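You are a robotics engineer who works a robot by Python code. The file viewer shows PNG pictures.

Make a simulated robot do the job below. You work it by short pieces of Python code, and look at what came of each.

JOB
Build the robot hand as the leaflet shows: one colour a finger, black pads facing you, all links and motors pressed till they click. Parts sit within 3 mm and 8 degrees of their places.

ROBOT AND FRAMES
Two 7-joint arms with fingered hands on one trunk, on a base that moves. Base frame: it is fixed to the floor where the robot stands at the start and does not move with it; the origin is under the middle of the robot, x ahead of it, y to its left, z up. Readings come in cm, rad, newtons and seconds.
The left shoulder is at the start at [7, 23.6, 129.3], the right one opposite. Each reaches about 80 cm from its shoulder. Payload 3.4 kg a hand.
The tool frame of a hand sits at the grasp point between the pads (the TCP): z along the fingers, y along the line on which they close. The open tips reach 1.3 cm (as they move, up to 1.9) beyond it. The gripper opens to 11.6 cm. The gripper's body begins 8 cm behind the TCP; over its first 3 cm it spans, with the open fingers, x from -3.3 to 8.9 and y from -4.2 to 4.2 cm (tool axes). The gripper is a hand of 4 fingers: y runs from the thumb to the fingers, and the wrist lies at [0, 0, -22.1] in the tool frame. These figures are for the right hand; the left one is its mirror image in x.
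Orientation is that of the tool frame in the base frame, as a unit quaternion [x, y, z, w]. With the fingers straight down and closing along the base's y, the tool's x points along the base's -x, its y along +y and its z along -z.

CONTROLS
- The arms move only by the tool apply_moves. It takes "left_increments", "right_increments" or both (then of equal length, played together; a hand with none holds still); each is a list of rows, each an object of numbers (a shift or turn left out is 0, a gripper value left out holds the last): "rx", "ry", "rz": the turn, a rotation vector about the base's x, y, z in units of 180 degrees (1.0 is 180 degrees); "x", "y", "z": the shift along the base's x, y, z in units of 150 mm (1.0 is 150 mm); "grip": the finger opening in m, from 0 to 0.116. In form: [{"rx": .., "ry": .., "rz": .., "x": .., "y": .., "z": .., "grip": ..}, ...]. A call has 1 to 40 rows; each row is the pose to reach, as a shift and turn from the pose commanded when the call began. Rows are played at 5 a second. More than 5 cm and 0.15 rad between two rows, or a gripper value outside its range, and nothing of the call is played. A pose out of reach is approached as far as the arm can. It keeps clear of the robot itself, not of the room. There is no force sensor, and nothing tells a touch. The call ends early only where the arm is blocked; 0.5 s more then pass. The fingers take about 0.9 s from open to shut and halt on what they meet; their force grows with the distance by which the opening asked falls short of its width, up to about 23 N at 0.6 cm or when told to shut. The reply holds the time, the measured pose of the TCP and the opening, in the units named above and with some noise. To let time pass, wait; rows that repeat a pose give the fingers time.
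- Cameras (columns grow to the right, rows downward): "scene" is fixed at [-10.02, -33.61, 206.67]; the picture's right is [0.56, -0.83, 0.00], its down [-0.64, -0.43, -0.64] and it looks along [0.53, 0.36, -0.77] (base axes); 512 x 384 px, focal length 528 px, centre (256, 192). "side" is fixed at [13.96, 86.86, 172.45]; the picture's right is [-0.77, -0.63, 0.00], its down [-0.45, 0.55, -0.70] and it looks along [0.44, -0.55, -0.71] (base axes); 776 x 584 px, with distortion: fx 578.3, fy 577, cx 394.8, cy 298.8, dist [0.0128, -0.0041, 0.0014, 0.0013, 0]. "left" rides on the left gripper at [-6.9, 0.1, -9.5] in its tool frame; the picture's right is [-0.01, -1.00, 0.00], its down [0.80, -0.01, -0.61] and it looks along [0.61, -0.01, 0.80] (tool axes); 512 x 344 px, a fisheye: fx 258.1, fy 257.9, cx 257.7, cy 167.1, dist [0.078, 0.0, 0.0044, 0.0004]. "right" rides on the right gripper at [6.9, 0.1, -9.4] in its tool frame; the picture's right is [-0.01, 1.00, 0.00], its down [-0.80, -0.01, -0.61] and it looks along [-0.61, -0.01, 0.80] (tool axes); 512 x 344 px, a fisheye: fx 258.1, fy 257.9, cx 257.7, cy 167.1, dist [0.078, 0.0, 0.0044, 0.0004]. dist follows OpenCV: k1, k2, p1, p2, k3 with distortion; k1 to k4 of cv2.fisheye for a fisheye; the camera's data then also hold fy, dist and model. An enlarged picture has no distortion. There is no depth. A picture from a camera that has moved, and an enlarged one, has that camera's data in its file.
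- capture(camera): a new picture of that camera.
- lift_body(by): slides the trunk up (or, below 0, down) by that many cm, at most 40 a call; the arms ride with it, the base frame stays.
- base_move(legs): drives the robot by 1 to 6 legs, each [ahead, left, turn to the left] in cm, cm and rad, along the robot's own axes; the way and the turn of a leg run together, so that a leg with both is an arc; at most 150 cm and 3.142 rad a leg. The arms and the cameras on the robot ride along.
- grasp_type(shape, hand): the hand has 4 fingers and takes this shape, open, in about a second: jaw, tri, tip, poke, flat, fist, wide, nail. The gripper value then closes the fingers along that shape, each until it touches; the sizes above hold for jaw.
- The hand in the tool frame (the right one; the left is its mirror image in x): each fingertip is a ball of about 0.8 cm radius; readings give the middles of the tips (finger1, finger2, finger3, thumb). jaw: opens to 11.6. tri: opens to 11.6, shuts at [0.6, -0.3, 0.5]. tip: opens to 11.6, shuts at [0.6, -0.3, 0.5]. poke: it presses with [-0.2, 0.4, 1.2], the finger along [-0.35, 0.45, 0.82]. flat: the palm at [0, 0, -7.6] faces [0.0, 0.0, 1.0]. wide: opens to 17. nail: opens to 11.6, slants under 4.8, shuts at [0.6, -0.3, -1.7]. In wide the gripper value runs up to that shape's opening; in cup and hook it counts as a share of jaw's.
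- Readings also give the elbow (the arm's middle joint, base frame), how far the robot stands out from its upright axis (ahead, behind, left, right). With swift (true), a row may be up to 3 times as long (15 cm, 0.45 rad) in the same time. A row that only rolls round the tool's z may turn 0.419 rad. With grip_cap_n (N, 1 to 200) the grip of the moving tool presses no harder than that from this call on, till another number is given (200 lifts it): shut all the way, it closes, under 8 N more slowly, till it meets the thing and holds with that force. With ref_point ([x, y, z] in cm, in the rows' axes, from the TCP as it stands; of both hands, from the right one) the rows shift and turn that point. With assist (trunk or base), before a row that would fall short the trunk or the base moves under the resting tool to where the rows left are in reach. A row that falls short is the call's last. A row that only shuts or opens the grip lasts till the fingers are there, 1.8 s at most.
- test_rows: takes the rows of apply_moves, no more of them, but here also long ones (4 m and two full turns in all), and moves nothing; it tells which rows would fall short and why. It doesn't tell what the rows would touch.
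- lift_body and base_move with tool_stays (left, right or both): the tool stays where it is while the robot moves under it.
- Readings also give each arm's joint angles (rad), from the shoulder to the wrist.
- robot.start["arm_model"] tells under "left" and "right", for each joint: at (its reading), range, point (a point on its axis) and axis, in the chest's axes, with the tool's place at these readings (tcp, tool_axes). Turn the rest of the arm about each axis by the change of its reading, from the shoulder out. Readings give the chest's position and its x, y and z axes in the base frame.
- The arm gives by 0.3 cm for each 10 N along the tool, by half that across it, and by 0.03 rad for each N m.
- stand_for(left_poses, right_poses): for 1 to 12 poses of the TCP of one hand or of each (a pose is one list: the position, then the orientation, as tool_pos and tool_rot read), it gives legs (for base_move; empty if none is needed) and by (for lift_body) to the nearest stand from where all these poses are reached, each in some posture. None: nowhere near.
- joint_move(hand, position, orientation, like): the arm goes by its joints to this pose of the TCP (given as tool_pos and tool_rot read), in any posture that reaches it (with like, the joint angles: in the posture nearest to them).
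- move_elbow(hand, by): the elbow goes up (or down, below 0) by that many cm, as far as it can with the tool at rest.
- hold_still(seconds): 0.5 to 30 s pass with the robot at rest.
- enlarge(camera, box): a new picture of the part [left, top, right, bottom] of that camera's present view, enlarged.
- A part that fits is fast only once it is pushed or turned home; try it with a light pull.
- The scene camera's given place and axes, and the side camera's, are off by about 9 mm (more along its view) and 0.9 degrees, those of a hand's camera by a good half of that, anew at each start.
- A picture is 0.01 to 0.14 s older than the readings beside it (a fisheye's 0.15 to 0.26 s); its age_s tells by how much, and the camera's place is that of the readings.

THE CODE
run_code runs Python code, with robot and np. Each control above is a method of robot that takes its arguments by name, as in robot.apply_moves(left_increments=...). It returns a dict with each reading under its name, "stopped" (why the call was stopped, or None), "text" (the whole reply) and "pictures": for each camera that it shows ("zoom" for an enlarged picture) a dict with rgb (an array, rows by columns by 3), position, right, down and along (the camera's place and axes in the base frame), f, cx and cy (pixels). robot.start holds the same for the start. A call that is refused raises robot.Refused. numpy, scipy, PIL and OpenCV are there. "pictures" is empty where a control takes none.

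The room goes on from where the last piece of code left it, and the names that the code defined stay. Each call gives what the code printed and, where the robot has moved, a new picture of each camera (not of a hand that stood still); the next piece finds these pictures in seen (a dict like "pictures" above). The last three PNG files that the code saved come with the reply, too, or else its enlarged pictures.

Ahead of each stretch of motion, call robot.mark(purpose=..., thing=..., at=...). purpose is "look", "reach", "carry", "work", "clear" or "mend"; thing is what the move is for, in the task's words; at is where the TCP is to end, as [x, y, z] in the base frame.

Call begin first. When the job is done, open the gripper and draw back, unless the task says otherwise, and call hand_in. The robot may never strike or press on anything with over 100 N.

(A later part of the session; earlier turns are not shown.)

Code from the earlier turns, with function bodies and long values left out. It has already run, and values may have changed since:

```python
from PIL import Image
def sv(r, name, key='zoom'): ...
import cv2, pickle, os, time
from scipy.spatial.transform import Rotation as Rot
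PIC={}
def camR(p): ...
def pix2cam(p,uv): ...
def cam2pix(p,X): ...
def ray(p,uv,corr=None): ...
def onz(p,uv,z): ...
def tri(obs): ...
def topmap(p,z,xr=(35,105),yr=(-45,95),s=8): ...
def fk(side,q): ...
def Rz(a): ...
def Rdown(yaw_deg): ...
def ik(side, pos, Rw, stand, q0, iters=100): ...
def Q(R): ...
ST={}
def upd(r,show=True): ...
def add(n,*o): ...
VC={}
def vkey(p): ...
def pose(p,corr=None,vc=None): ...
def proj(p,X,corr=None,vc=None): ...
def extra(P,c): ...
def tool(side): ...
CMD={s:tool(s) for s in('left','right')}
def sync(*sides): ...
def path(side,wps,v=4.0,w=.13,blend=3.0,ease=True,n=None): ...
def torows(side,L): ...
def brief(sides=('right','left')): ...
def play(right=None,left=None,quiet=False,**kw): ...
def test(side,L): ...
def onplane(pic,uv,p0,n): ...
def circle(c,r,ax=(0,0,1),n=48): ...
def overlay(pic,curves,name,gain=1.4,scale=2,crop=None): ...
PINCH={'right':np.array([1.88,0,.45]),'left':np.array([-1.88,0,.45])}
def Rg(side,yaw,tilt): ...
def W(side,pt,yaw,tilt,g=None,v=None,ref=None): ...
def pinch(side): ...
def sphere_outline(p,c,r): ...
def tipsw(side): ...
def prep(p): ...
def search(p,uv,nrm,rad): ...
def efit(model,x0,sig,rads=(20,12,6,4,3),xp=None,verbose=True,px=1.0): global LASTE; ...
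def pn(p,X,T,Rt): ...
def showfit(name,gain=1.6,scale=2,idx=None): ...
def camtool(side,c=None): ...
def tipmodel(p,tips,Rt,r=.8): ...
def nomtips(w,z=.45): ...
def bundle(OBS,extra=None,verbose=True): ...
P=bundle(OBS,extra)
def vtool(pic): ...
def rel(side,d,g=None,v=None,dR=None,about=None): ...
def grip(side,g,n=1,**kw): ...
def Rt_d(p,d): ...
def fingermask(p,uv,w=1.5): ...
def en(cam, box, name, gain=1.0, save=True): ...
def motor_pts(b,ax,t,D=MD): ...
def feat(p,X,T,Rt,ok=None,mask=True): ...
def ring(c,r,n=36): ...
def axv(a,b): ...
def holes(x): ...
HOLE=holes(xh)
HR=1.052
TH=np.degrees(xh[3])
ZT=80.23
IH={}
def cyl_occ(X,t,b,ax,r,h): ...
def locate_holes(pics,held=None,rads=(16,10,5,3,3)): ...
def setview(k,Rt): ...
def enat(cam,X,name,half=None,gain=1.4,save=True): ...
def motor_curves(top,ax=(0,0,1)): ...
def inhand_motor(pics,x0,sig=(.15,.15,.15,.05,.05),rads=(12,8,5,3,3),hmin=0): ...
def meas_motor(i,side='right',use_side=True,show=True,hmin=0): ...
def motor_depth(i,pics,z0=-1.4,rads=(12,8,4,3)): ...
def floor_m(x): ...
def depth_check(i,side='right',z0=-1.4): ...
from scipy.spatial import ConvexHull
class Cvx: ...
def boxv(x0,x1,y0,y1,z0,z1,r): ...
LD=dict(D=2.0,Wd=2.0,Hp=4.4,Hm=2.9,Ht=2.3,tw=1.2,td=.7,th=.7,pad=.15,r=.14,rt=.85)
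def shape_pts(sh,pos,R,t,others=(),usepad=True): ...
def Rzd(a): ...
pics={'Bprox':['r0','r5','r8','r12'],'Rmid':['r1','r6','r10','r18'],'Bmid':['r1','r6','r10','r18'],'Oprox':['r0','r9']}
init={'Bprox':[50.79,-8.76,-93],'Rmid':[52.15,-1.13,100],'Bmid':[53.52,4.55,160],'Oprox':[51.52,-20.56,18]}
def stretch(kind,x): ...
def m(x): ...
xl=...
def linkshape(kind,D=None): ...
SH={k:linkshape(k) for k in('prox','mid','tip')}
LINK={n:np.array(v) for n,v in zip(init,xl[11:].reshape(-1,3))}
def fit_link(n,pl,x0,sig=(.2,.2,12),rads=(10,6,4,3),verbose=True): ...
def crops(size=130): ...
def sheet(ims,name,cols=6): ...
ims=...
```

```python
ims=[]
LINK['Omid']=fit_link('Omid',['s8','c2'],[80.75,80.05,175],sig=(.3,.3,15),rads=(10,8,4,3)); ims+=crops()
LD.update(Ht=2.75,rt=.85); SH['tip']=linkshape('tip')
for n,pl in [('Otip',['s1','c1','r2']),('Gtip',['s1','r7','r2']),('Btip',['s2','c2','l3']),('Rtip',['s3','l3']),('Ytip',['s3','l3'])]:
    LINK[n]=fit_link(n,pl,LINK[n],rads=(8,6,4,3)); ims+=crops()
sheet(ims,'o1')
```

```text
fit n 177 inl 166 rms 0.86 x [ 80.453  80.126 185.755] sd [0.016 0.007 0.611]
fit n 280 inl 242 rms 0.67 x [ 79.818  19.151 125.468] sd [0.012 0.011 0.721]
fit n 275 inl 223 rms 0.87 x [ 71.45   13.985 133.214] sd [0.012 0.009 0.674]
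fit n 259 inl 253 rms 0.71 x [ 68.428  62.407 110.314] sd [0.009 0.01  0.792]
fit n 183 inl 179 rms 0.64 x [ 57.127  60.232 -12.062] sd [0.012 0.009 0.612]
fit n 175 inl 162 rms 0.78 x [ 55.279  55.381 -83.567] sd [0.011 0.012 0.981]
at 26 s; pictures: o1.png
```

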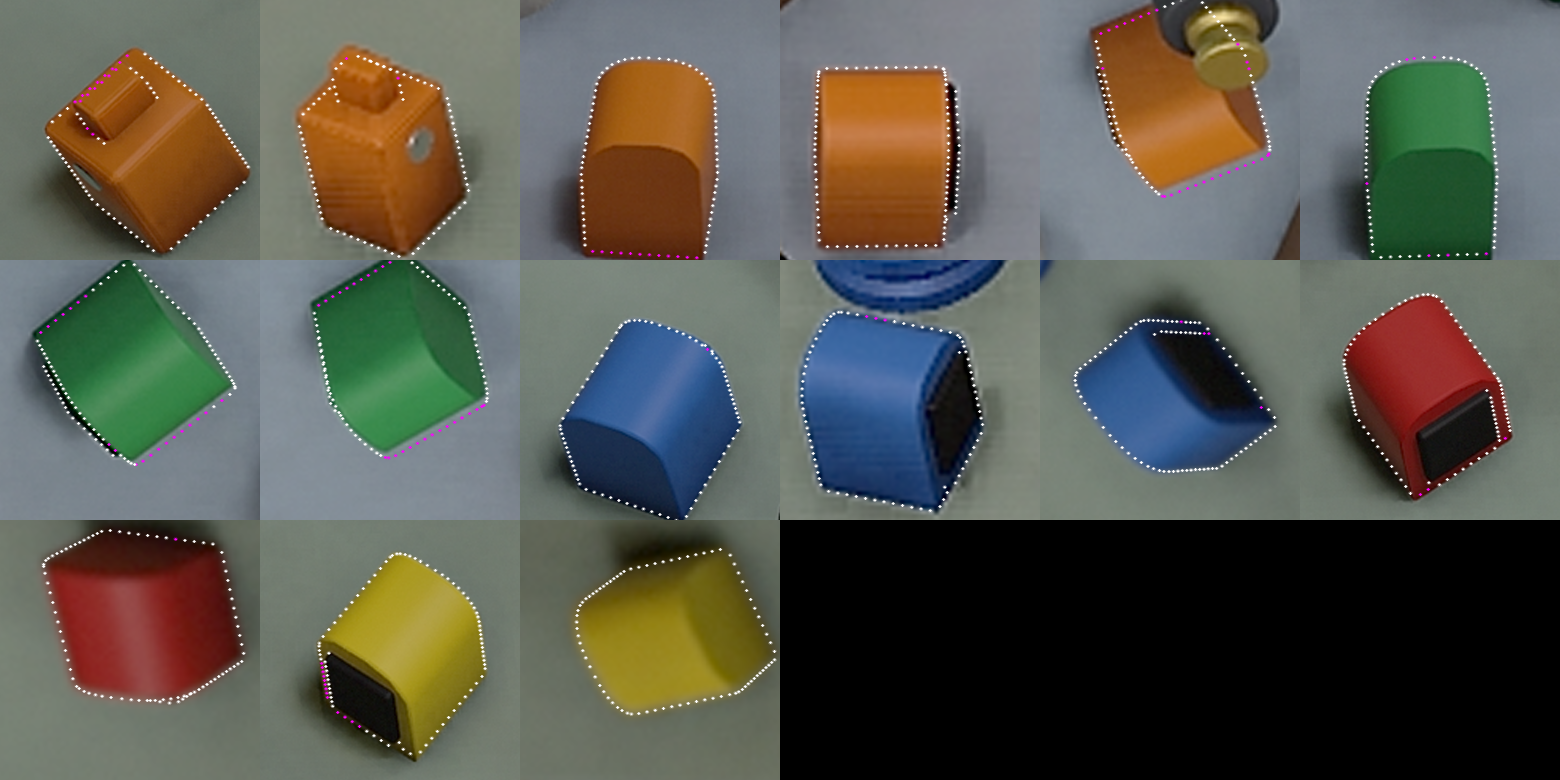

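```python
def sd_box(c,h,R=np.eye(3)):
    c=np.array(c,float);h=np.array(h,float)
    def f(X):
        q=np.abs((X-c)@R)-h; return np.linalg.norm(np.maximum(q,0),axis=1)+np.minimum(q.max(1),0)
    return f
def sd_cyl(x,y,r,z1,z0=70):
    def f(X):
        q=np.c_[np.hypot(X[:,0]-x,X[:,1]-y)-r,np.abs(X[:,2]-(z0+z1)/2)-(z1-z0)/2]; return np.linalg.norm(np.maximum(q,0),axis=1)+np.minimum(q.max(1),0)
    return f
RT=Rzd(TH); O0=np.array([*HOLE[2][:2],0])
def tb(u0,u1,v0,v1,z0,z1): return sd_box(O0+RT@[(u0+u1)/2,(v0+v1)/2,(z0+z1)/2],[(u1-u0)/2,(v1-v0)/2,(z1-z0)/2],RT)
def uv_(X): return RT.T@(np.array(X,float)-O0)
for k in ['t1','t2','t3','t4','t5','boltP','boltFL']: print(k,uv_(P[k]))
def leaf(BL,TL,TR):
    BL,TL,TR=map(np.array,(BL,TL,TR)); a=TR-TL;b=BL-TL; n=np.cross(a,b);n/=np.linalg.norm(n)
    ea=a/np.linalg.norm(a);eb=np.cross(n,ea); return sd_box(TL+a/2+b/2,[np.linalg.norm(a)/2+.2,np.linalg.norm(b)/2+.2,.3],np.c_[ea,eb,n])
T_=lambda *o: tri(list(o))[0]
sTL=T_(('side0',(336.5,150)),('scene0',(332,123.5)));sTR=T_(('side0',(463,89.5)),('scene0',(473,197)));sBL=T_(('s1',(503,292)),('c1',(305,270)))
hTL=T_(('side0',(29,300)),('scene0',(168,38)));hTR=T_(('side0',(252,194)),('scene0',(269,91)));hBL=onz(PIC['side0'],(126,447),ZT)
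sBB=onz(PIC['s1'],(184,70),ZT); print(sTL,sTR,sBL,hTL,hTR,hBL,sBB)
print('wood',[onz(PIC['c1'],uv,81.4) for uv in [(150,141),(196,161),(310,56)]],onz(PIC['c1'],(196,173),ZT))
pl1=T_(('s1',(226,391)),('scene0',(221.5,164)));pl2=T_(('side0',(241,353)),('c2',(346,108)));pl3=T_(('side0',(276,335)),('c2',(415,160)));po2=T_(('side0',(297,232)),('scene0',(286,139)));print(pl1,pl2,pl3,po2)
pl4=pl1+pl2-pl3
OB={'table':tb(-14.5,38,-12.5,112,76,ZT),'block':tb(-2,10.8,-8.8,8.8,80,83.1),'flange':tb(-2.4,11.2,-11,11,80,81),'collar':sd_cyl(*(O0+RT@[7.15,0,0])[:2],2.6,84.4),
 'palm':tb(5.7,8.5,-7.6,4.8,85.5,95.4),'ledge':tb(5.85,8.5,-11.8,-7,86,89.95),'leafS':leaf(sBL,sTL,sTR),'leafSb':leaf(sBB,sTL,sTR),'leafH':leaf(hBL,hTL,hTR),
 'post1':sd_cyl(*P['post'][:2],1.05,93.4),'post2':sd_cyl(*po2[:2],1.05,93.4),'wood':sd_box([87.5,24.3,80.7],[7.2,2.3,.8],RT),
 'pole1':sd_cyl(*pl1[:2],.55,96.3),'pole2':sd_cyl(*pl2[:2],.55,96.3),'shaft1':sd_cyl(*pl3[:2],.8,96.3),'shaft2':sd_cyl(*pl4[:2],.8,96.3),'hub1':sd_cyl(*pl3[:2],3.1,84),'hub2':sd_cyl(*pl4[:2],3.1,84),
 'plate':sd_box([71.5,43.6,80.7],[4.8,14.3,.8],RT),'tray':sd_box([59.8,15.9,81],[7.3,6.2,1.8],Rzd(5)),'bar':sd_box([59.5,38.5,81],[2.5,13,1.5],RT),'wall':tb(36.5,40,-60,140,0,200),'wallL':tb(-100,60,120,130,0,200)}
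for i,(x_,y_,r_,h_) in enumerate([(72.3,65.6,1.9,1.4),(73,73.1,3,1.4),(65.9,73.8,1.9,1.4),(58.3,67,1.7,1.4),(58.7,74.5,2.7,1.4),(66.5,81.2,2.7,1.4),(75.2,80.3,1.6,1.3),(86.2,16.3,1.3,1.1),(58.7,3.45,1.3,1.1),(58.06,-4.1,1.5,1.3),(66,-1,2.7,1.5),(73,-4.3,1.1,1.8),(75.5,26.5,1.1,1.8),(66.6,25.8,1.3,1.1),(51.3,-15,1.3,1.1)]): OB['disc%d'%i]=sd_cyl(x_,y_,r_,ZT+h_)
for k in ['mA','mB','mC','mD']: OB[k]=sd_cyl(*P[k][:2],1.0,85.4)
def linkob(kind,pos,yaw):
    H=LD['H'+kind[0]]; R=Rzd(yaw); a=sd_box(np.array(pos)+R@[-.1,0,H/2],[1.14,1.04,H/2],R)
    if kind=='tip': return a
    b=sd_box(np.array(pos)+[0,0,H+.4],[.35,.56,.42],R); return lambda X: np.minimum(a(X),b(X))
for n,v in LINK.items(): OB[n]=linkob(n[1:],[v[0],v[1],ZT],v[2])
def seatob(i):
    a=sd_cyl(*HOLE[i][:2],1.0,85.85);b=sd_cyl(*HOLE[i][:2],.6,86.85); OB['seat%d'%i]=lambda X: np.minimum(a(X),b(X))
seatob(4)
for i in range(1,6): OB['t%d'%i]=sd_box(P['t%d'%i]-[0,0,.4],[.35,.56,.42],RT)
def handpts(w,wi=None):
    wi=w if wi is None else wi; Pn=[]
    for nm,xx,ww in(('near',1.88,w),('idle',-1.88,wi)):
        for sg in(1,-1):
            y=ww/2+.78; a=np.array([xx,sg*y,.45 if ww>1 else .1]); b=np.array([xx,sg*(3.35+.5*y+(.4 if sg<0 else 0)),-3.45]); c=np.array([xx,sg*3,-7.8])
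            for f in np.linspace(0,1,8): Pn.append((*(a+(b-a)*f),.8+.4*f,nm))
            for f in np.linspace(0,1,6): Pn.append((*(b+(c-b)*f),1.3,nm))
    for x_ in(-2.3,0,2.3):
        for y_ in(-3.2,-1.1,1.1,3.2):
            for z_ in(-8.6,-10.5,-12.3): Pn.append((x_,y_,z_,1.05,'body'))
    for z_ in(-14,-17): Pn.append((0,0,z_,4,'body'))
    Pn.append((0,0,-22.1,6.5,'wrist'))
    for y_ in(-1,1):
        for z_ in(-9.6,-11.8): Pn.append((-4.5,y_,z_,.9,'box'))
        for x_,z_ in((7.1,-9.9),(8,-9.8),(8.2,-11.3),(7.2,-12),(5,-11.5)): Pn.append((x_,y_*1.2,z_,1.0,'cam'))
    return np.array([q[:3] for q in Pn]),np.array([q[3] for q in Pn]),[q[4] for q in Pn]
def clear(pos,R,w=3.1,wi=None,ign=(),elbow=None,top=3):
    X,r,nm=handpts(w,wi); X=X@R.T+pos
    if elbow is not None:
        wr=pos+R@[0,0,-22.1]; X=np.vstack([X,wr+(elbow-wr)*np.linspace(.15,1,7)[:,None]]); r=np.r_[r,[6]*7]; nm=nm+['arm']*7
    out=[]
    for k,f in OB.items():
        if k in ign: continue
        d=f(X)-r; i=d.argmin(); out.append((round(float(d[i]),2),k,nm[i]))
    return sorted(out)[:top]
for k in ['mC','mD','mA','mB']:
    print(k)
    for yaw in range(-60,130,20):
        w=W('right',[*P[k][:2],ZT+3.6],yaw,20); print('  ',yaw,clear(w[0],w[1],ign=[k],top=2))
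```

```text
t1 [ 7.148  4.66  96.176]
t2 [ 7.141  1.579 96.185]
t3 [ 7.121 -1.535 96.312]
t4 [ 7.14  -4.572 96.181]
t5 [ 7.124 -8.73  90.735]
boltP [10.139 10.207 81.141]
boltFL [-1.382 10.185 81.276]
[ 92.406   9.963 106.596] [ 88.628 -31.656 106.582] [77.675 11.48  80.372] [ 97.479  73.924 106.965] [ 94.024  32.136 106.48 ] [83.255 75.349 80.23 ] [96.63   9.678 80.23 ]
wood [array([80.681, 26.866, 81.4  ]), array([80.99 , 22.996, 81.4  ]), array([94.675, 21.625, 81.4  ])] [80.865 22.885 80.23 ]
[70.978 32.942 95.25 ] [72.718 54.906 95.777] [71.646 48.122 95.395] [91.819 24.044 93.145]
mC
   -60 [(1.08, 'Gtip', 'near'), (1.68, 'Otip', 'near')]
   -40 [(0.86, 'Gtip', 'near'), (1.59, 'Otip', 'idle')]
   -20 [(0.99, 'Gtip', 'near'), (1.36, 'Otip', 'idle')]
   0 [(1.36, 'Gtip', 'near'), (1.76, 'Otip', 'idle')]
   20 [(1.77, 'Otip', 'idle'), (1.97, 'Gtip', 'near')]
   40 [(1.4, 'Otip', 'idle'), (2.8, 'Gtip', 'near')]
   60 [(1.53, 'Otip', 'idle'), (2.8, 'table', 'near')]
   80 [(1.92, 'Otip', 'near'), (2.48, 'Gtip', 'near')]
   100 [(1.47, 'Otip', 'near'), (1.67, 'Gtip', 'near')]
   120 [(1.05, 'Gtip', 'near'), (1.5, 'Otip', 'near')]
mD
   -60 [(-1.27, 'leafH', 'near'), (0.75, 'shaft2', 'cam')]
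   -40 [(-1.06, 'leafH', 'idle'), (0.53, 'shaft2', 'cam')]
   -20 [(-1.35, 'leafH', 'idle'), (-1.15, 'pole1', 'cam')]
   0 [(-1.07, 'leafH', 'idle'), (-0.78, 'post1', 'idle')]
   20 [(-0.95, 'leafH', 'idle'), (-0.45, 'post1', 'idle')]
   40 [(-0.56, 'post1', 'near'), (-0.05, 'leafH', 'idle')]
   60 [(-0.23, 'post1', 'near'), (0.37, 'leafH', 'idle')]
   80 [(-0.59, 'leafH', 'idle'), (-0.28, 'post1', 'body')]
   100 [(-1.45, 'leafH', 'idle'), (-0.27, 'post1', 'cam')]
   120 [(-0.51, 'leafH', 'idle'), (-0.41, 'post1', 'cam')]
mA
   -60 [(0.52, 'Ymid', 'idle'), (2.09, 'leafH', 'idle')]
   -40 [(0.83, 'Ymid', 'idle'), (1.82, 'leafH', 'idle')]
   -20 [(1.14, 'Ymid', 'near'), (1.99, 'leafH', 'idle')]
   0 [(0.9, 'Ymid', 'near'), (2.28, 'leafH', 'idle')]
   20 [(0.89, 'Ymid', 'near'), (1.86, 'leafH', 'idle')]
   40 [(1.39, 'Ymid', 'near'), (1.76, 'disc1', 'near')]
   60 [(1.8, 'disc1', 'near'), (2.03, 'leafH', 'idle')]
   80 [(1.97, 'leafH', 'near'), (2.08, 'disc1', 'near')]
   100 [(1.68, 'leafH', 'near'), (2.3, 'disc0', 'near')]
   120 [(1.93, 'leafH', 'near'), (2.16, 'Ymid', 'near')]
mB
   -60 [(-0.92, 'Yprox', 'idle'), (1.6, 'Rtip', 'near')]
   -40 [(-0.19, 'Yprox', 'idle'), (1.38, 'Btip', 'idle')]
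   -20 [(-0.32, 'Yprox', 'near'), (1.29, 'Rprox', 'near')]
   0 [(-0.73, 'Yprox', 'near'), (1.96, 'Btip', 'idle')]
   20 [(-0.42, 'Yprox', 'near'), (1.32, 'Rprox', 'idle')]
   40 [(0.59, 'Rprox', 'idle'), (0.6, 'Yprox', 'near')]
   60 [(1.2, 'Rprox', 'idle'), (1.58, 'Yprox', 'near')]
   80 [(1.56, 'Btip', 'near'), (1.89, 'Rtip', 'near')]
   100 [(0.78, 'Rprox', 'idle'), (1.25, 'Btip', 'near')]
   120 [(0.76, 'Yprox', 'near'), (0.8, 'Rprox', 'idle')]
at 26 s; pictures: none, as the robot has not moved
```

```python
res=[]
for tilt in (10,20,25,30,35):
    for yaw in range(-180,180,5):
        w=W('right',[*P['mD'][:2],ZT+3.7],yaw,tilt); c=clear(w[0],w[1],w=2.9,ign=['mD','mC'],top=2); res.append((c[0][0],tilt,yaw,c))
for t in (10,20,25,30,35): print(sorted([r_ for r_ in res if r_[1]==t],reverse=True)[:2])
GH={'prox':3.2,'mid':1.75,'tip':1.45}
for n,v in LINK.items():
    ign=[n,'mA','mB','mC','mD']+([k for k in LINK if k[1:]=='prox'] if n[1:]!='prox' else [])+([k for k in LINK if k[1:]=='mid'] if n[1:]=='tip' else [])
    for s,dy in(('L',-90),('R',90)):
        w=W('right',[v[0],v[1],ZT+GH[n[1:]]],v[2]+dy,20); print(n,s,round((v[2]+dy+180)%360-180),clear(w[0],w[1],w=3.3,ign=ign,top=3))
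```

```text
[(0.41, 10, 60, [(0.41, 'post1', 'near'), (0.53, 'leafH', 'idle')]), (0.27, 10, 175, [(0.27, 'leafH', 'near'), (0.91, 'post1', 'body')])]
[(0.02, 20, 175, [(0.02, 'leafH', 'wrist'), (0.19, 'post1', 'body')]), (-0.04, 20, 65, [(-0.04, 'leafH', 'idle'), (-0.0, 'post1', 'near')])]
[(-0.14, 25, 35, [(-0.14, 'leafH', 'idle'), (-0.11, 'post1', 'near')]), (-0.33, 25, 65, [(-0.33, 'post1', 'near'), (-0.17, 'leafH', 'idle')])]
[(0.07, 30, 35, [(0.07, 'post1', 'near'), (0.1, 'leafH', 'idle')]), (-0.19, 30, 30, [(-0.19, 'leafH', 'idle'), (-0.15, 'post1', 'idle')])]
[(-0.09, 35, 35, [(-0.09, 'post1', 'idle'), (0.35, 'leafH', 'idle')]), (-0.16, 35, 40, [(-0.16, 'post1', 'near'), (0.63, 'leafH', 'idle')])]
Bprox L 177 [(2.36, 'Rmid', 'near'), (2.4, 'table', 'near'), (2.5, 'disc14', 'near')]
Bprox R -3 [(2.4, 'table', 'near'), (2.5, 'disc14', 'near'), (2.64, 'Rmid', 'near')]
Rmid L 16 [(0.24, 'Bmid', 'idle'), (0.95, 'table', 'near'), (1.16, 'disc9', 'idle')]
Rmid R -164 [(0.53, 'Bmid', 'near'), (0.95, 'table', 'near'), (2.55, 'disc9', 'near')]
Bmid L 69 [(-0.01, 'tray', 'idle'), (0.91, 'disc8', 'near'), (0.95, 'table', 'near')]
Bmid R -111 [(0.84, 'Rmid', 'idle'), (0.86, 'disc8', 'near'), (0.95, 'table', 'near')]
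Oprox L -78 [(1.41, 'block', 'idle'), (2.4, 'table', 'near'), (2.45, 'flange', 'near')]
Oprox R 102 [(1.32, 'block', 'near'), (2.4, 'table', 'near'), (2.45, 'flange', 'near')]
Gmid L 147 [(-1.16, 'leafS', 'cam'), (0.61, 'Gtip', 'idle'), (0.95, 'table', 'near')]
Gmid R -33 [(-0.13, 'leafS', 'idle'), (0.95, 'table', 'near'), (2.6, 'Gtip', 'near')]
Gprox L -136 [(-5.38, 'wall', 'wrist'), (0.49, 'post2', 'near'), (0.73, 'leafSb', 'idle')]
Gprox R 44 [(-3.74, 'leafS', 'wrist'), (-2.79, 'leafSb', 'wrist'), (-1.57, 'wall', 'idle')]
Ymid L 9 [(0.95, 'table', 'near'), (0.99, 'leafH', 'idle'), (2.05, 'disc0', 'near')]
Ymid R -171 [(-0.91, 'leafH', 'cam'), (0.84, 'disc0', 'idle'), (0.95, 'table', 'near')]
Yprox L 22 [(2.05, 'Rtip', 'near'), (2.32, 'Btip', 'idle'), (2.4, 'table', 'near')]
Yprox R -158 [(0.95, 'Rtip', 'idle'), (2.4, 'table', 'near'), (2.83, 'Ytip', 'idle')]
Rprox L 43 [(2.21, 'disc4', 'near'), (2.29, 'disc2', 'idle'), (2.4, 'table', 'near')]
Rprox R -137 [(2.21, 'disc4', 'near'), (2.29, 'disc2', 'near'), (2.34, 'disc3', 'idle')]
Omid L 96 [(0.54, 'disc6', 'near'), (0.95, 'table', 'near'), (2.45, 'leafH', 'near')]
Omid R -84 [(0.45, 'disc6', 'near'), (0.95, 'table', 'near'), (1.01, 'leafH', 'idle')]
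Otip L 35 [(0.65, 'table', 'near'), (0.67, 'wood', 'idle'), (1.22, 'post1', 'idle')]
Otip R -145 [(-0.91, 'post1', 'cam'), (0.65, 'table', 'near'), (1.15, 'post2', 'cam')]
Gtip L 43 [(0.58, 'tray', 'near'), (0.65, 'table', 'near'), (2.57, 'leafS', 'idle')]
Gtip R -137 [(-0.63, 'tray', 'idle'), (0.65, 'table', 'near'), (2.7, 'leafS', 'near')]
Btip L 20 [(0.54, 'disc0', 'idle'), (0.65, 'table', 'near'), (0.74, 'plate', 'near')]
Btip R -160 [(0.65, 'table', 'near'), (1.02, 'plate', 'near'), (1.99, 'disc0', 'near')]
Rtip L -102 [(-0.01, 'Ytip', 'idle'), (0.65, 'table', 'near'), (3.84, 'bar', 'idle')]
Rtip R 78 [(0.65, 'table', 'near'), (1.83, 'disc3', 'idle'), (2.87, 'Ytip', 'near')]
Ytip L -174 [(-0.32, 'Rtip', 'near'), (0.65, 'table', 'near'), (1.2, 'bar', 'near')]
Ytip R 6 [(-0.04, 'Rtip', 'idle'), (0.65, 'table', 'near'), (0.82, 'bar', 'idle')]
at 26 s; pictures: none, as the robot has not moved
```

```python
sync('left')
def b2w(v,st=None):
    x,y,h=(st or ST['robot x, y, heading'])[:3]; return Rz(h)@np.array(v,float)+[x,y,0]
robot.mark(purpose='clear',thing='motor 1',at=[58,-24,103])
Ll=path('left',[(b2w([22,42,102]),None,None),(b2w([11,38,88]),None,None)],v=3.5)
test('left',Ll)
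r=grip('right',.031,1,quiet=True)
Lr=path('right',[rel('right',[0,0,3.5],v=2),W('right',[56,-24,102],5,20,.031)],v=3.5)
test('right',Lr); print(len(Ll),len(Lr))
print(min([clear(a,b,ign=['seat4'],top=1) for a,b,g in Lr]))
r=play(right=Lr,left=Ll); print(ST['stands out'])
```

```text
left hand would fall short: row 8, 9, 10, 11, 12 (row 8: joint 4 at its end (1 is at the shoulder); short by 3.5 cm and 0.0 rad; another posture of the arm reaches the last pose; with assist the robot looks for a place from which the rows are in reach)
left fingertips at the last pose, as now bent (base frame): [[35.2, 42.3, 87.4], [31.4, 42.7, 87.4], [30.2, 29.5, 87.4], [34.0, 29.2, 87.4]]
>> ["right joints allow a turn about the tool's z of: [4.538, -3.142]"]
every row is in reach
right fingertips at the last pose, as now bent (base frame): [[55.7, -21.8, 102.0], [59.2, -21.6, 103.4], [59.6, -25.9, 103.4], [56.2, -26.4, 102.0]]
12 7
[(0.98, 'palm', 'idle')]
>> ['left hand out of reach, approached as far as the arm can: row 8 (row 8: joint 4 at its end (1 is at the shoulder); short by 3.5 cm and 0.0 rad)', "left joints allow a turn about the tool's z of: [1.571, -4.538]", "right joints allow a turn about the tool's z of: [3.491, -2.443]"]
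right pos [ 57.64 -24.02 103.2 ] err [ 0.03 -0.16  0.13] roterr deg [ 0.08  0.06 -0.21] w 3.04 
   tips [[1.89, 2.29, 0.45], [-1.89, 2.28, 0.38], [-1.89, -2.35, 0.41], [1.77, -2.41, 0.51]] 
   q [1.389, 1.185, -1.588, 2.372, 1.082, -1.314, -0.499] elbow [33.71, -50.3, 127.05]
left pos [42.44 38.53 99.67] err [ 9.45  2.64 11.67] roterr deg [-0. -0.  0.] w 11.58 
   tips [[-1.87, 6.61, 0.58], [1.92, 6.64, 0.5], [1.89, -6.61, 0.45], [-1.9, -6.59, 0.56]] 
   q [-0.972, 0.592, 0.935, 2.515, -2.072, 1.813, -1.51] elbow [12.47, 40.57, 115.77]
t 29.8 base [18.51, -0.92, -0.093] chest [18.62, -0.76, 129.36] stopped None
[44.5, 26.3, 49.1, 53.8]
at 30 s; pictures: scene, right, left, side
```

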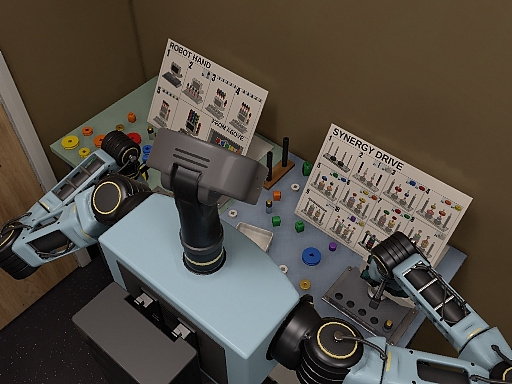

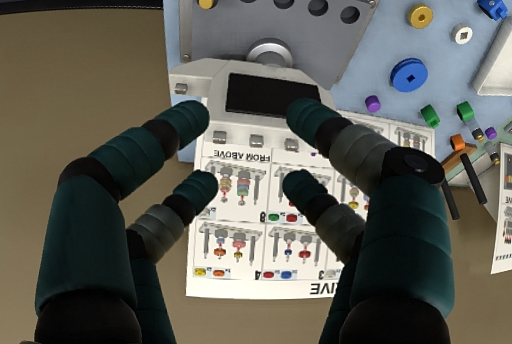

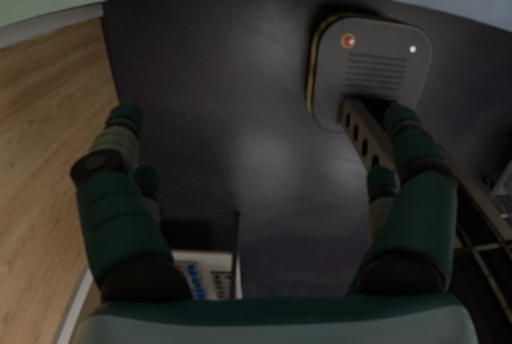

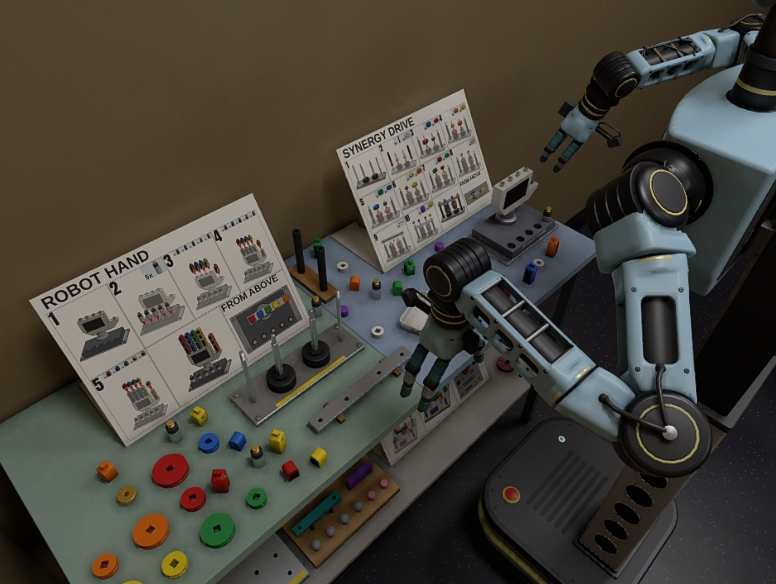

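```python
sync('left')
en('right',[165,55,315,165],'p1',1.0); en('right',[180,0,370,70],'p2',1.2,save=False); enat('side',[65,-23,92],'p3',save=False)
def goto(x,y,h,**kw):
    x0,y0,h0=ST['robot x, y, heading']; dh=h-h0; d=Rz(h0).T@[x-x0,y-y0,0]
    if abs(dh)>1e-6:
        A=np.array([[np.sin(dh),-(1-np.cos(dh))],[1-np.cos(dh),np.sin(dh)]])/dh; d=np.linalg.solve(A,d[:2])
    r=upd(robot.base_move(legs=[[float(d[0]),float(d[1]),float(dh)]],**kw),False); sync()
    print('base',ST['robot x, y, heading'],'t',ST['time_s'],ST['stopped'],'right',ST['right_tool_pos']); return r
robot.mark(purpose='reach',thing='motor 2',at=[75.5,19,85])
goto(23,28,-0.097)
r=upd(robot.lift_body(by=-9),False); sync(); brief()
```

```text
base [23.09, 27.59, -0.102] t 32.4 None right [61.86, 4.46, 103.25]
right pos [61.8   4.2  94.13] err [0. 0. 0.] roterr deg [0. 0. 0.] w 3.04 
   tips [[1.89, 2.29, 0.45], [-1.89, 2.28, 0.38], [-1.89, -2.35, 0.41], [1.77, -2.41, 0.51]] 
   q [1.389, 1.185, -1.595, 2.375, 1.075, -1.311, -0.494] elbow [37.85, -21.67, 118.18]
left pos [47.19 67.03 90.71] err [0. 0. 0.] roterr deg [0. 0. 0.] w 11.58 
   tips [[-1.87, 6.61, 0.58], [1.92, 6.64, 0.5], [1.89, -6.61, 0.45], [-1.9, -6.59, 0.56]] 
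   q [-0.974, 0.592, 0.934, 2.506, -2.066, 1.81, -1.513] elbow [17.41, 69.11, 106.73]
t 34.0 base [23.09, 27.59, -0.102] chest [23.12, 27.78, 120.61] stopped None
at 34 s; pictures: scene, right, left, side, p1.png
```

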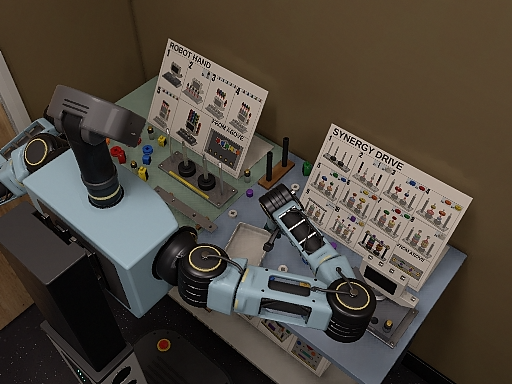

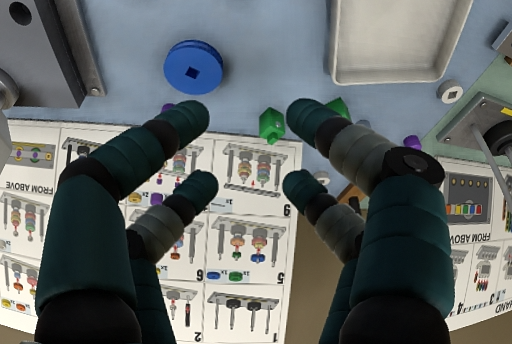

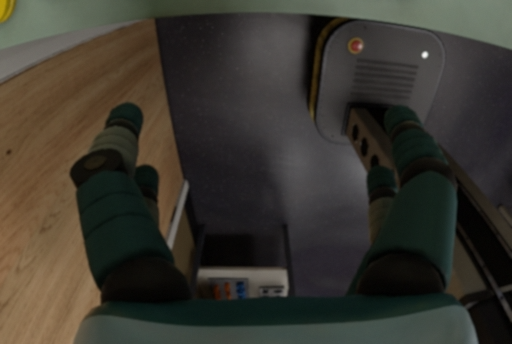

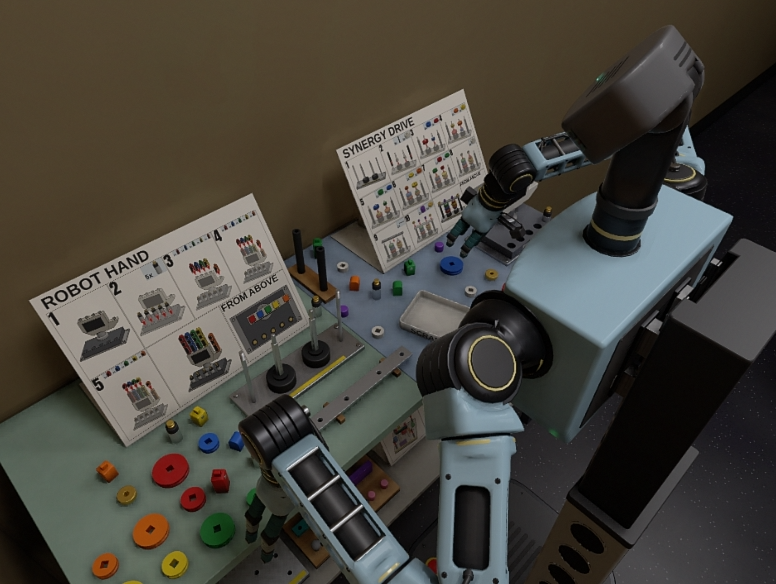

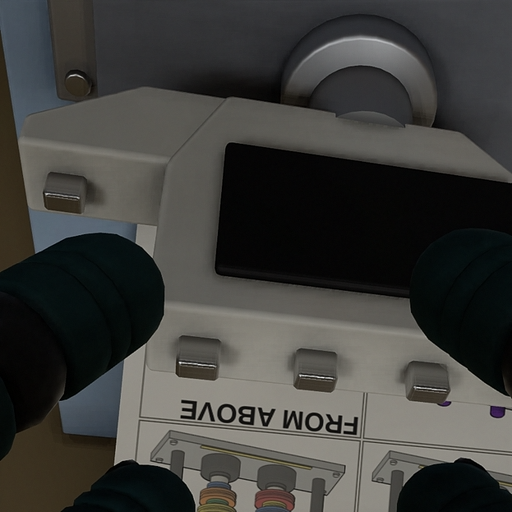

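```python
def check(L,ign=(),w=None,wi=None):
    c=min([(clear(a,b,w=w or g*100,wi=wi,ign=ign,top=1)[0],i) for i,(a,b,g) in enumerate(L)])
    t=robot.test_rows(right_increments=torows('right',L[:40]))['text'].split('\n')[0]
    print('rows',len(L),'clearance',c,'|',t); return c[0][0]>0.2 and t.startswith('every row')
def go(wps,ign=(),w=None,wi=None,force=False,quiet=False,**kw):
    L=path('right',wps,**kw); ok=check(L,ign,w,wi)
    if not ok and not force: raise RuntimeError('path not ok')
    return play(right=L,quiet=quiet)
def cur(side='right'):
    q=dict(robot.capture(camera=side)['pictures'][side],cam=side,w=ST[side+'_width']); return q
def zoom(X,name,half=60,gain=1.4,save=False,side='right'):
    q=cur(side); uv=proj(q,X)[0]; half=min(half,170)
    u=np.clip(uv[0],half,512-half); v=np.clip(uv[1],half,344-half)
    return en(side,[u-half,v-half,u+half,v+half],name,gain,save)
def see_motor(b0,name='a1',rads=(20,12,6,3,3)):
    zoom(b0+[0,0,2.8],name,65); VC.pop(vkey(PIC[name]),None)
    def m(x):
        Rt=pose(PIC[name]); return [feat(PIC[name],*motor_pts(x[:3],axv(0,0),Rt[1]),Rt)]
    x=efit(m,b0,[.25,.25,.1],rads=rads,px=1.2); showfit('o1',scale=1); return x
go([W('right',[*P['mC'][:2],90],20,20,.031),W('right',[*P['mC'][:2],87.3],20,20,.031,v=2)])
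bC=see_motor(np.r_[P['mC'][:2],ZT])
en('right',[270,90,470,290],'k1',1.5)
```

```text
rows 8 clearance ((1.52, 'mC', 'near'), 7) | every row is in reach
>> ["right joints allow a turn about the tool's z of: [4.538, -2.269]"]
right pos [75.73 18.97 88.35] err [ 0.2   0.19 -0.02] roterr deg [-0.1   0.47 -0.01] w 3.04 
   tips [[1.89, 2.29, 0.45], [-1.89, 2.28, 0.38], [-1.89, -2.35, 0.41], [1.77, -2.41, 0.51]] 
   q [1.311, 0.461, -1.593, 1.606, 1.094, -1.189, -0.794] elbow [51.29, -8.45, 113.99]
t 36.0 base [23.09, 27.59, -0.102] chest [23.29, 27.83, 120.57] stopped None
fit n 109 inl 108 rms 0.64 x [73.953 18.414 80.053] sd [0.019 0.007 0.032]
at 36 s; pictures: scene, right, side, o1.png, k1.png
```

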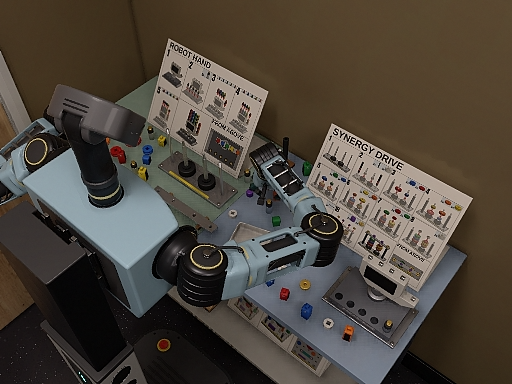

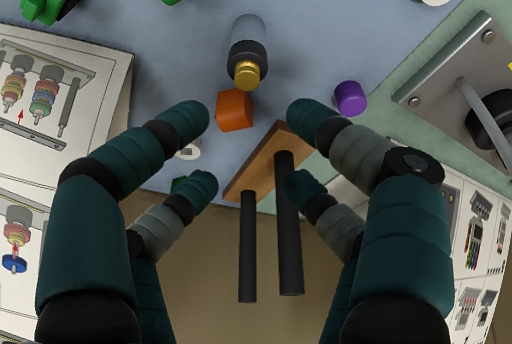

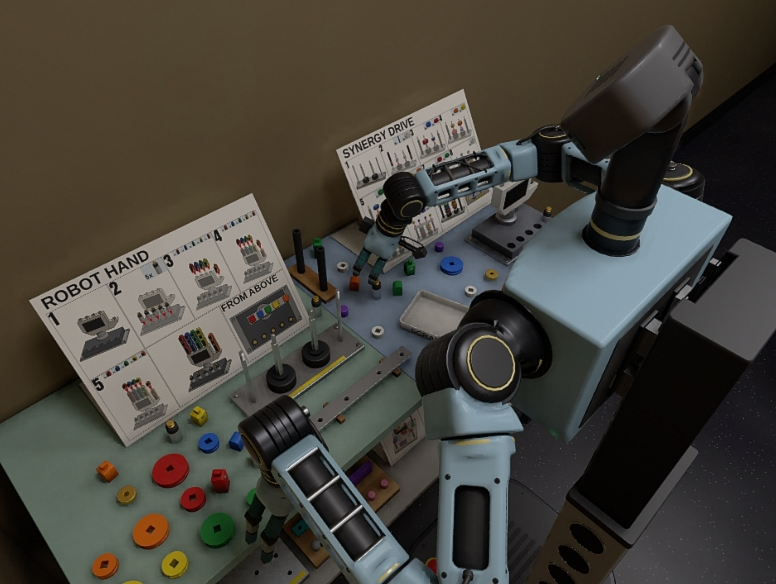

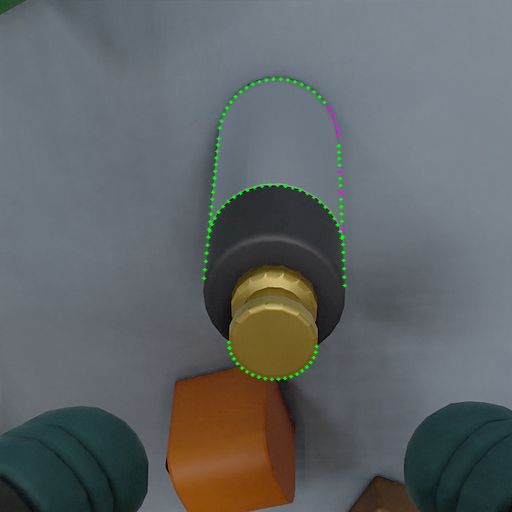

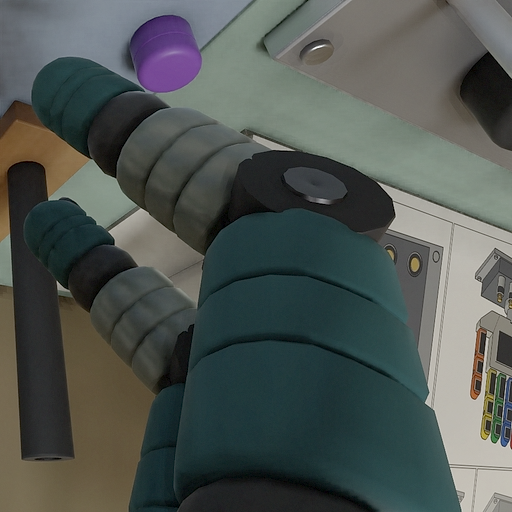

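```python
enat('scene',[62,-22,88],'p4',half=48,save=False); enat('scene',[65,-23.5,94],'p5',save=False); en('right',[190,110,330,310],'k2',save=False)
def pick_motor(b,name,pin=None,h=3.6,g=.012):
    pin=PINCH['right'] if pin is None else pin
    p,R=vtool('a1'); d=b+[0,0,h]-(p+R@pin); print('move',d)
    play(right=path('right',[rel('right',[d[0],d[1],d[2]*.3]),rel('right',d)],v=1.5),quiet=True)
    grip('right',g,1,quiet=True); print('width',ST['right_width'],ST['right_fingertips'])
    OB.pop(name,None); ax=R.T@[0,0,1.]
    en('right',[190,20,320,160] if pin[0]>0 else [190,100,320,230],'a1',save=False)
    IH['right']=inhand_motor(['a1'],(pin-ax*h,ax),rads=(16,10,5,3,3)); showfit('o1',scale=1)
    b,ax=IH['right']; print('grip pt',b+h*ax,'axis',R@ax)
pick_motor(bC,'mC')
b,ax=IH['right']
robot.mark(purpose='carry',thing='motor 2',at=[59.3,-25.5,86.3])
tgt=HOLE[3]+[0,0,.5]
wps=[rel('right',[0,0,5],v=2.5),W('right',[63,6,87],-5,20,ref=b),W('right',tgt+[-.5,3,2],-40,20,ref=b),W('right',tgt+[0,0,1.0],-40,20,ref=b,v=2),W('right',tgt,-40,20,ref=b,v=1)]
L=path('right',wps); check(L,w=1.5,wi=0)
for yaw in(-30,-35,-40,-45,-50):
    w=W('right',HOLE[3]-[0,0,1.7],yaw,20,ref=b); print(yaw,clear(w[0],w[1],1.5,0),clear(w[0],w[1],2.9))
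```

```text
move [-0.03  -0.11  -3.734]
>> ["right joints allow a turn about the tool's z of: [4.538, -2.269]"]
>> ["right joints allow a turn about the tool's z of: [4.538, -2.269]"]
width 1.44 [[1.9, 1.66, 0.55], [-1.9, 0.59, -0.02], [-1.99, -0.58, -0.03], [1.8, -1.33, 0.41]]
fit n 81 inl 81 rms 0.35 x [-0.088  0.139 -0.225  0.052  0.006] sd [0.019 0.006 0.042 0.003 0.005]
grip pt [1.792 0.139 0.225] axis [-0.012  0.051  0.999]
rows 18 clearance ((0.44, 'palm', 'idle'), 16) | every row is in reach
-30 [(0.2, 'seat4', 'near'), (0.83, 'palm', 'idle'), (0.86, 'block', 'near')] [(-0.01, 'seat4', 'near'), (0.53, 'palm', 'idle'), (0.86, 'block', 'near')]
-35 [(0.33, 'seat4', 'idle'), (0.62, 'palm', 'idle'), (0.86, 'block', 'near')] [(-0.09, 'seat4', 'idle'), (0.27, 'palm', 'idle'), (0.86, 'block', 'near')]
-40 [(0.14, 'seat4', 'idle'), (0.44, 'palm', 'idle'), (0.86, 'block', 'near')] [(-0.35, 'seat4', 'idle'), (0.03, 'palm', 'idle'), (0.86, 'block', 'near')]
-45 [(-0.03, 'seat4', 'idle'), (0.29, 'palm', 'idle'), (0.86, 'block', 'near')] [(-0.56, 'seat4', 'idle'), (-0.17, 'palm', 'idle'), (0.86, 'block', 'near')]
-50 [(-0.27, 'seat4', 'idle'), (0.18, 'palm', 'idle'), (0.86, 'block', 'near')] [(-0.65, 'seat4', 'idle'), (-0.33, 'palm', 'idle'), (0.86, 'block', 'near')]
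at 39 s; pictures: scene, right, side, o1.png
```

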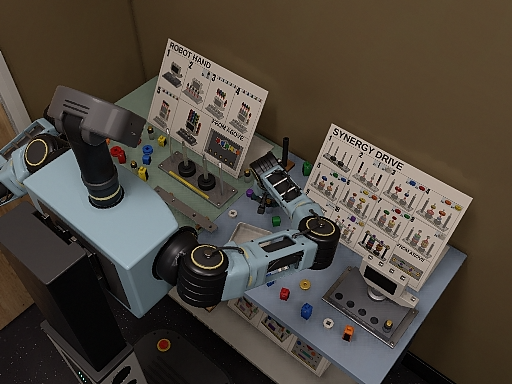

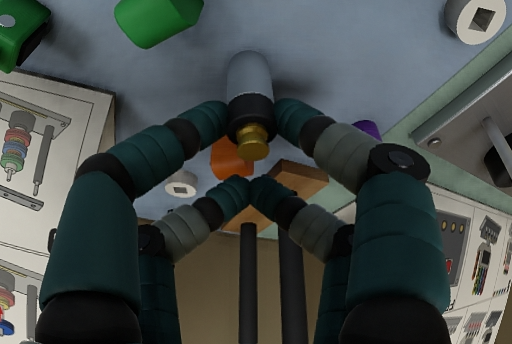

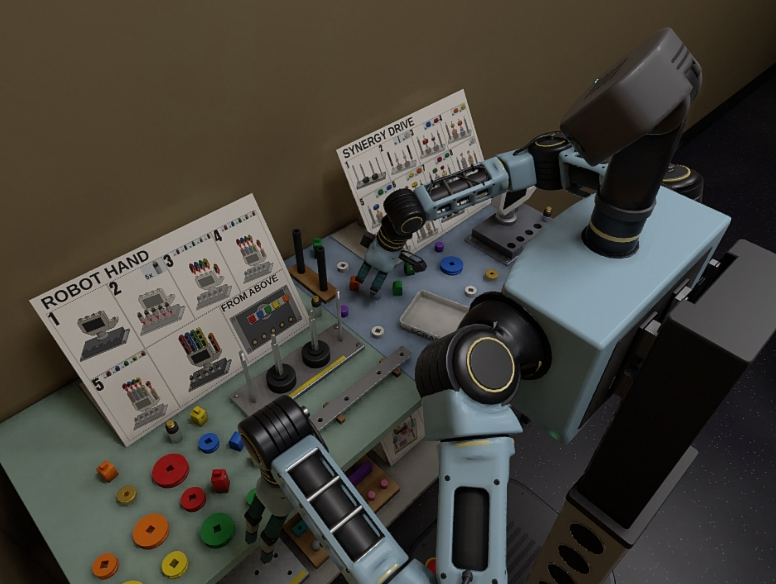

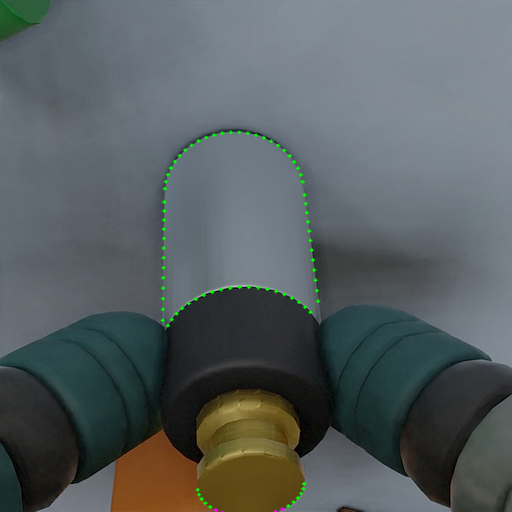

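```python
q=en('right',[40,70,470,344],'f1',1.8)
Rc,tc=camtool('right')
def tl(pic,uv,x):
    d=pix2cam(PIC[pic],uv)[0]@Rc; return tc+d*(x-tc[0])/d[0]
def rad(pic,uv,uv2,x):
    X=tl(pic,uv,x); d=pix2cam(PIC[pic],uv2)[0]@Rc; d/=np.linalg.norm(d); v=X-tc; return np.linalg.norm(v-d*(v@d))
print('open3.06 f1 dip',tl('r16',(425,213),1.88),rad('r16',(425,213),(440,168),1.88),'th dip',tl('r16',(53,213),1.88),rad('r16',(53,213),(45,168),1.88))
PIC['fr']=cur(); PIC['f5']=dict(PIC['right5'])
for nm,pic,uv,uv2,x in [('f1 pip','fr',(401,186),(432,168),1.88),('f1 mid','fr',(352,150),(366,127),1.88),('f1 dip','fr',(318,133),(326,115),1.88),('th pip','fr',(103,186),(75,170),1.88),('th mid','fr',(140,155),(127,133),1.88),('th dip','fr',(182,137),(173,118),1.88),('f2 dip','fr',(291,212),(300,198),-1.88),('f2 pip','fr',(352,247),(345,224),-1.88),('f1 prox','fr',(400,260),(353,255),1.88),('o f1 pip','f5',(414,187),(444,168),1.88),('o th pip','f5',(88,188),(60,172),1.88)]:
    print(nm,tl(pic,uv,x),round(rad(pic,uv,uv2,x),2))
```

```text
open3.06 f1 dip [ 1.88   3.175 -1.246] 0.7799332125126394 th dip [ 1.88  -3.22  -1.179] 0.7646798030095612
f1 pip [ 1.88   4.566 -3.84 ] 1.03
f1 mid [ 1.88   3.572 -1.981] 0.9
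f1 dip [ 1.88   2.603 -0.868] 0.72
th pip [ 1.88  -4.218 -3.791] 0.95
th mid [ 1.88  -3.574 -2.198] 0.86
th dip [ 1.88  -2.347 -1.085] 0.76
f2 dip [-1.88   1.842 -1.266] 0.73
f2 pip [-1.88   4.123 -3.254] 0.96
f1 prox [ 1.88   3.496 -6.254] 1.05
o f1 pip [ 1.88   4.989 -3.901] 1.03
o th pip [ 1.88  -4.716 -3.896] 0.96
at 39 s; pictures: f1.png
```

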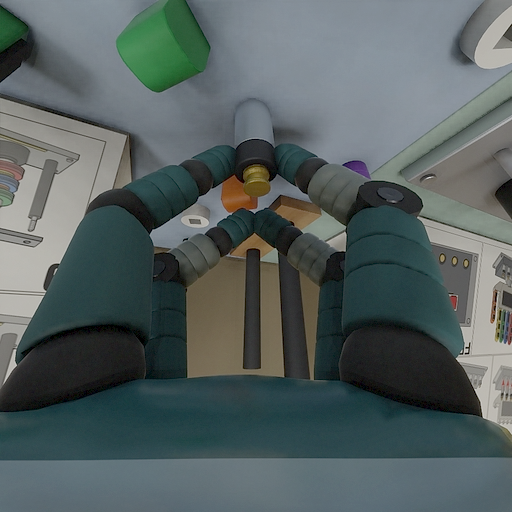

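```python
def handpts(w,wi=None):
    wi=w if wi is None else wi; Pn=[]
    for nm,xx,ww in(('near',1.88,w),('idle',-1.88,wi)):
        for sg in(1,-1):
            y=ww/2+.78; sh=ww<1
            a=np.array([xx,sg*y,.1 if sh else .45]); d=np.array([xx,sg*(y+(1.1 if sh else .92)),-1.2]); b=np.array([xx,sg*(3.72+.5*y),-3.4 if sh else -3.75]); c=np.array([xx,sg*3,-7.8])
            for f in np.linspace(0,1,4): Pn.append((*(a+(d-a)*f),.8,nm))
            for f in np.linspace(0,1,7): Pn.append((*(d+(b-d)*f),.8+.25*f,nm))
            Pn.append((*b,1.2,nm))
            for f in np.linspace(0,1,6): Pn.append((*(b+(c-b)*f),1.1,nm))
    for x_ in(-2.3,0,2.3):
        for y_ in(-3.2,-1.1,1.1,3.2):
            for z_ in(-8.6,-10.5,-12.3): Pn.append((x_,y_,z_,1.05,'body'))
    for z_ in(-14,-17): Pn.append((0,0,z_,4,'body'))
    Pn.append((0,0,-22.1,6.5,'wrist'))
    for y_ in(-1,1):
        for z_ in(-9.6,-11.8): Pn.append((-4.5,y_,z_,.9,'box'))
        for x_,z_ in((7.1,-9.9),(8,-9.8),(8.2,-11.3),(7.2,-12),(5,-11.5)): Pn.append((x_,y_*1.2,z_,1.0,'cam'))
    return np.array([q[:3] for q in Pn]),np.array([q[3] for q in Pn]),[q[4] for q in Pn]
def WM(pt,yaw,g=None,v=None,tilt=20):
    """hand pose that holds the motor upright with its bottom at pt"""
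    b,ax=IH['right']; R=Rg('right',yaw,tilt); a=R@ax; c=np.cross(a,[0,0,1.]); R=Rot.from_rotvec(c/np.linalg.norm(c)*np.arcsin(np.linalg.norm(c))).as_matrix()@R
    return (np.array(pt,float)-R@b,R,g,v)
for yaw in(-25,-30,-33,-36,-40,-45,35,45):
    w=WM(HOLE[3]-[0,0,1.6],yaw); w2=WM(HOLE[3]-[0,0,1.4],yaw); print(yaw,clear(w[0],w[1],1.5,0,top=2),clear(w2[0],w2[1],2.6,top=2))
```

```text
-25 [(0.12, 'seat4', 'near'), (0.87, 'block', 'near')] [(-0.16, 'seat4', 'near'), (0.95, 'palm', 'idle')]
-30 [(0.31, 'seat4', 'near'), (0.87, 'block', 'near')] [(0.05, 'seat4', 'near'), (0.8, 'palm', 'idle')]
-33 [(0.42, 'seat4', 'near'), (0.83, 'palm', 'idle')] [(0.15, 'seat4', 'near'), (0.64, 'palm', 'idle')]
-36 [(0.35, 'seat4', 'idle'), (0.71, 'palm', 'idle')] [(0.02, 'seat4', 'idle'), (0.5, 'palm', 'idle')]
-40 [(0.17, 'seat4', 'idle'), (0.58, 'palm', 'idle')] [(-0.17, 'seat4', 'idle'), (0.32, 'palm', 'idle')]
-45 [(-0.01, 'seat4', 'idle'), (0.43, 'palm', 'idle')] [(-0.34, 'seat4', 'idle'), (0.12, 'palm', 'idle')]
35 [(-0.1, 'palm', 'idle'), (0.09, 'seat4', 'near')] [(-0.44, 'palm', 'idle'), (0.03, 'ledge', 'idle')]
45 [(-0.37, 'palm', 'idle'), (0.52, 'seat4', 'near')] [(-0.81, 'palm', 'idle'), (0.61, 'ledge', 'idle')]
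at 39 s; pictures: none, as the robot has not moved
```

```python
def go(wps,ign=(),w=None,wi=None,force=False,quiet=False,hold=1,**kw):
    L=path('right',wps,**kw); L=L+[L[-1]]*hold; ok=check(L,ign,w,wi)
    if not ok and not force: raise RuntimeError('path not ok')
    return play(right=L,quiet=quiet)
def meas_motor(i,side='right',cam2='scene',show=True,hmin=0,rads=(16,10,5,3,3),far=False):
    a=en(side,[190,100,320,230] if far else [185,25,325,175],'a1',save=False); en(side,[60,0,440,200],'a2',save=False)
    IH[side]=inhand_motor(['a1'],IH[side],hmin=hmin,rads=rads)
    locate_holes(['a1','a2'],IH[side],rads=(20,12,5,3,3))
    p,R=vtool('a1'); b,ax=IH[side]; e=p+R@b-HOLE[i]
    print('bottom-hole',e,'axis',R@ax,'grip pt',b+3.6*ax,'vis-reading',p-tool(side)[0],'vis-cmd',p-CMD[side][0])
    cv=motor_curves(p+R@(b+5.14*ax),R@ax)[2:]+[(circle(h,HR),(255,255,0)) for h in HOLE]
    ims=[overlay('a1',cv,None,scale=1)]
    if cam2:
        q=enat(cam2,HOLE[i]+[0,0,1],'a3',save=False); H_,W_=q['rgb'].shape[:2]
        ims.append(cv2.resize(overlay('a3',cv,None,crop=(W_//2-100,H_//2-100,W_//2+100,H_//2+100),scale=3),(512,512),interpolation=cv2.INTER_AREA))
    if show: Image.fromarray(np.hstack(ims)).save('o1.png')
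    return e
tgt=HOLE[3]+[0,0,.5]
go([rel('right',[0,0,5],v=2.5),WM([63,6,87],-5),WM(tgt+[-.5,3,2],-33),WM(tgt+[0,0,1.0],-33,v=2),WM(tgt,-33,v=1)],w=1.5,wi=0)
e=meas_motor(3)
```

```text
rows 19 clearance ((0.83, 'palm', 'idle'), 16) | every row is in reach
>> ["right joints allow a turn about the tool's z of: [3.665, -2.269]"]
right pos [ 59.33 -25.27  88.04] err [0.07 0.28 0.02] roterr deg [ 0.02 -0.22  0.15] w 1.34 
   tips [[1.9, 1.66, 0.55], [-1.85, 0.68, 0.14], [-1.9, -0.7, 0.14], [1.88, -1.48, 0.54]] 
   q [1.176, 1.707, -1.571, 1.948, 1.223, -0.902, -0.702] elbow [23.93, -23.75, 120.38]
t 44.1 base [23.09, 27.59, -0.102] chest [23.05, 27.56, 119.88] stopped None
fit n 90 inl 90 rms 0.29 x [ 0.017 -0.051  0.086 -0.045  0.007] sd [0.017 0.007 0.035 0.003 0.005]
fit n 192 inl 191 rms 0.53 x [ 0.001 -0.    -0.001  0.121 -0.078 -0.242] sd [0.001 0.001 0.001 0.021 0.021 0.023]
bottom-hole [0.163 0.269 0.325] axis [-0.023 -0.041  0.999] grip pt [1.81  0.088 0.311] vis-reading [ 0.016 -0.106 -0.103] vis-cmd [ 0.09   0.169 -0.083]
at 44 s; pictures: scene, right, side, o1.png
```

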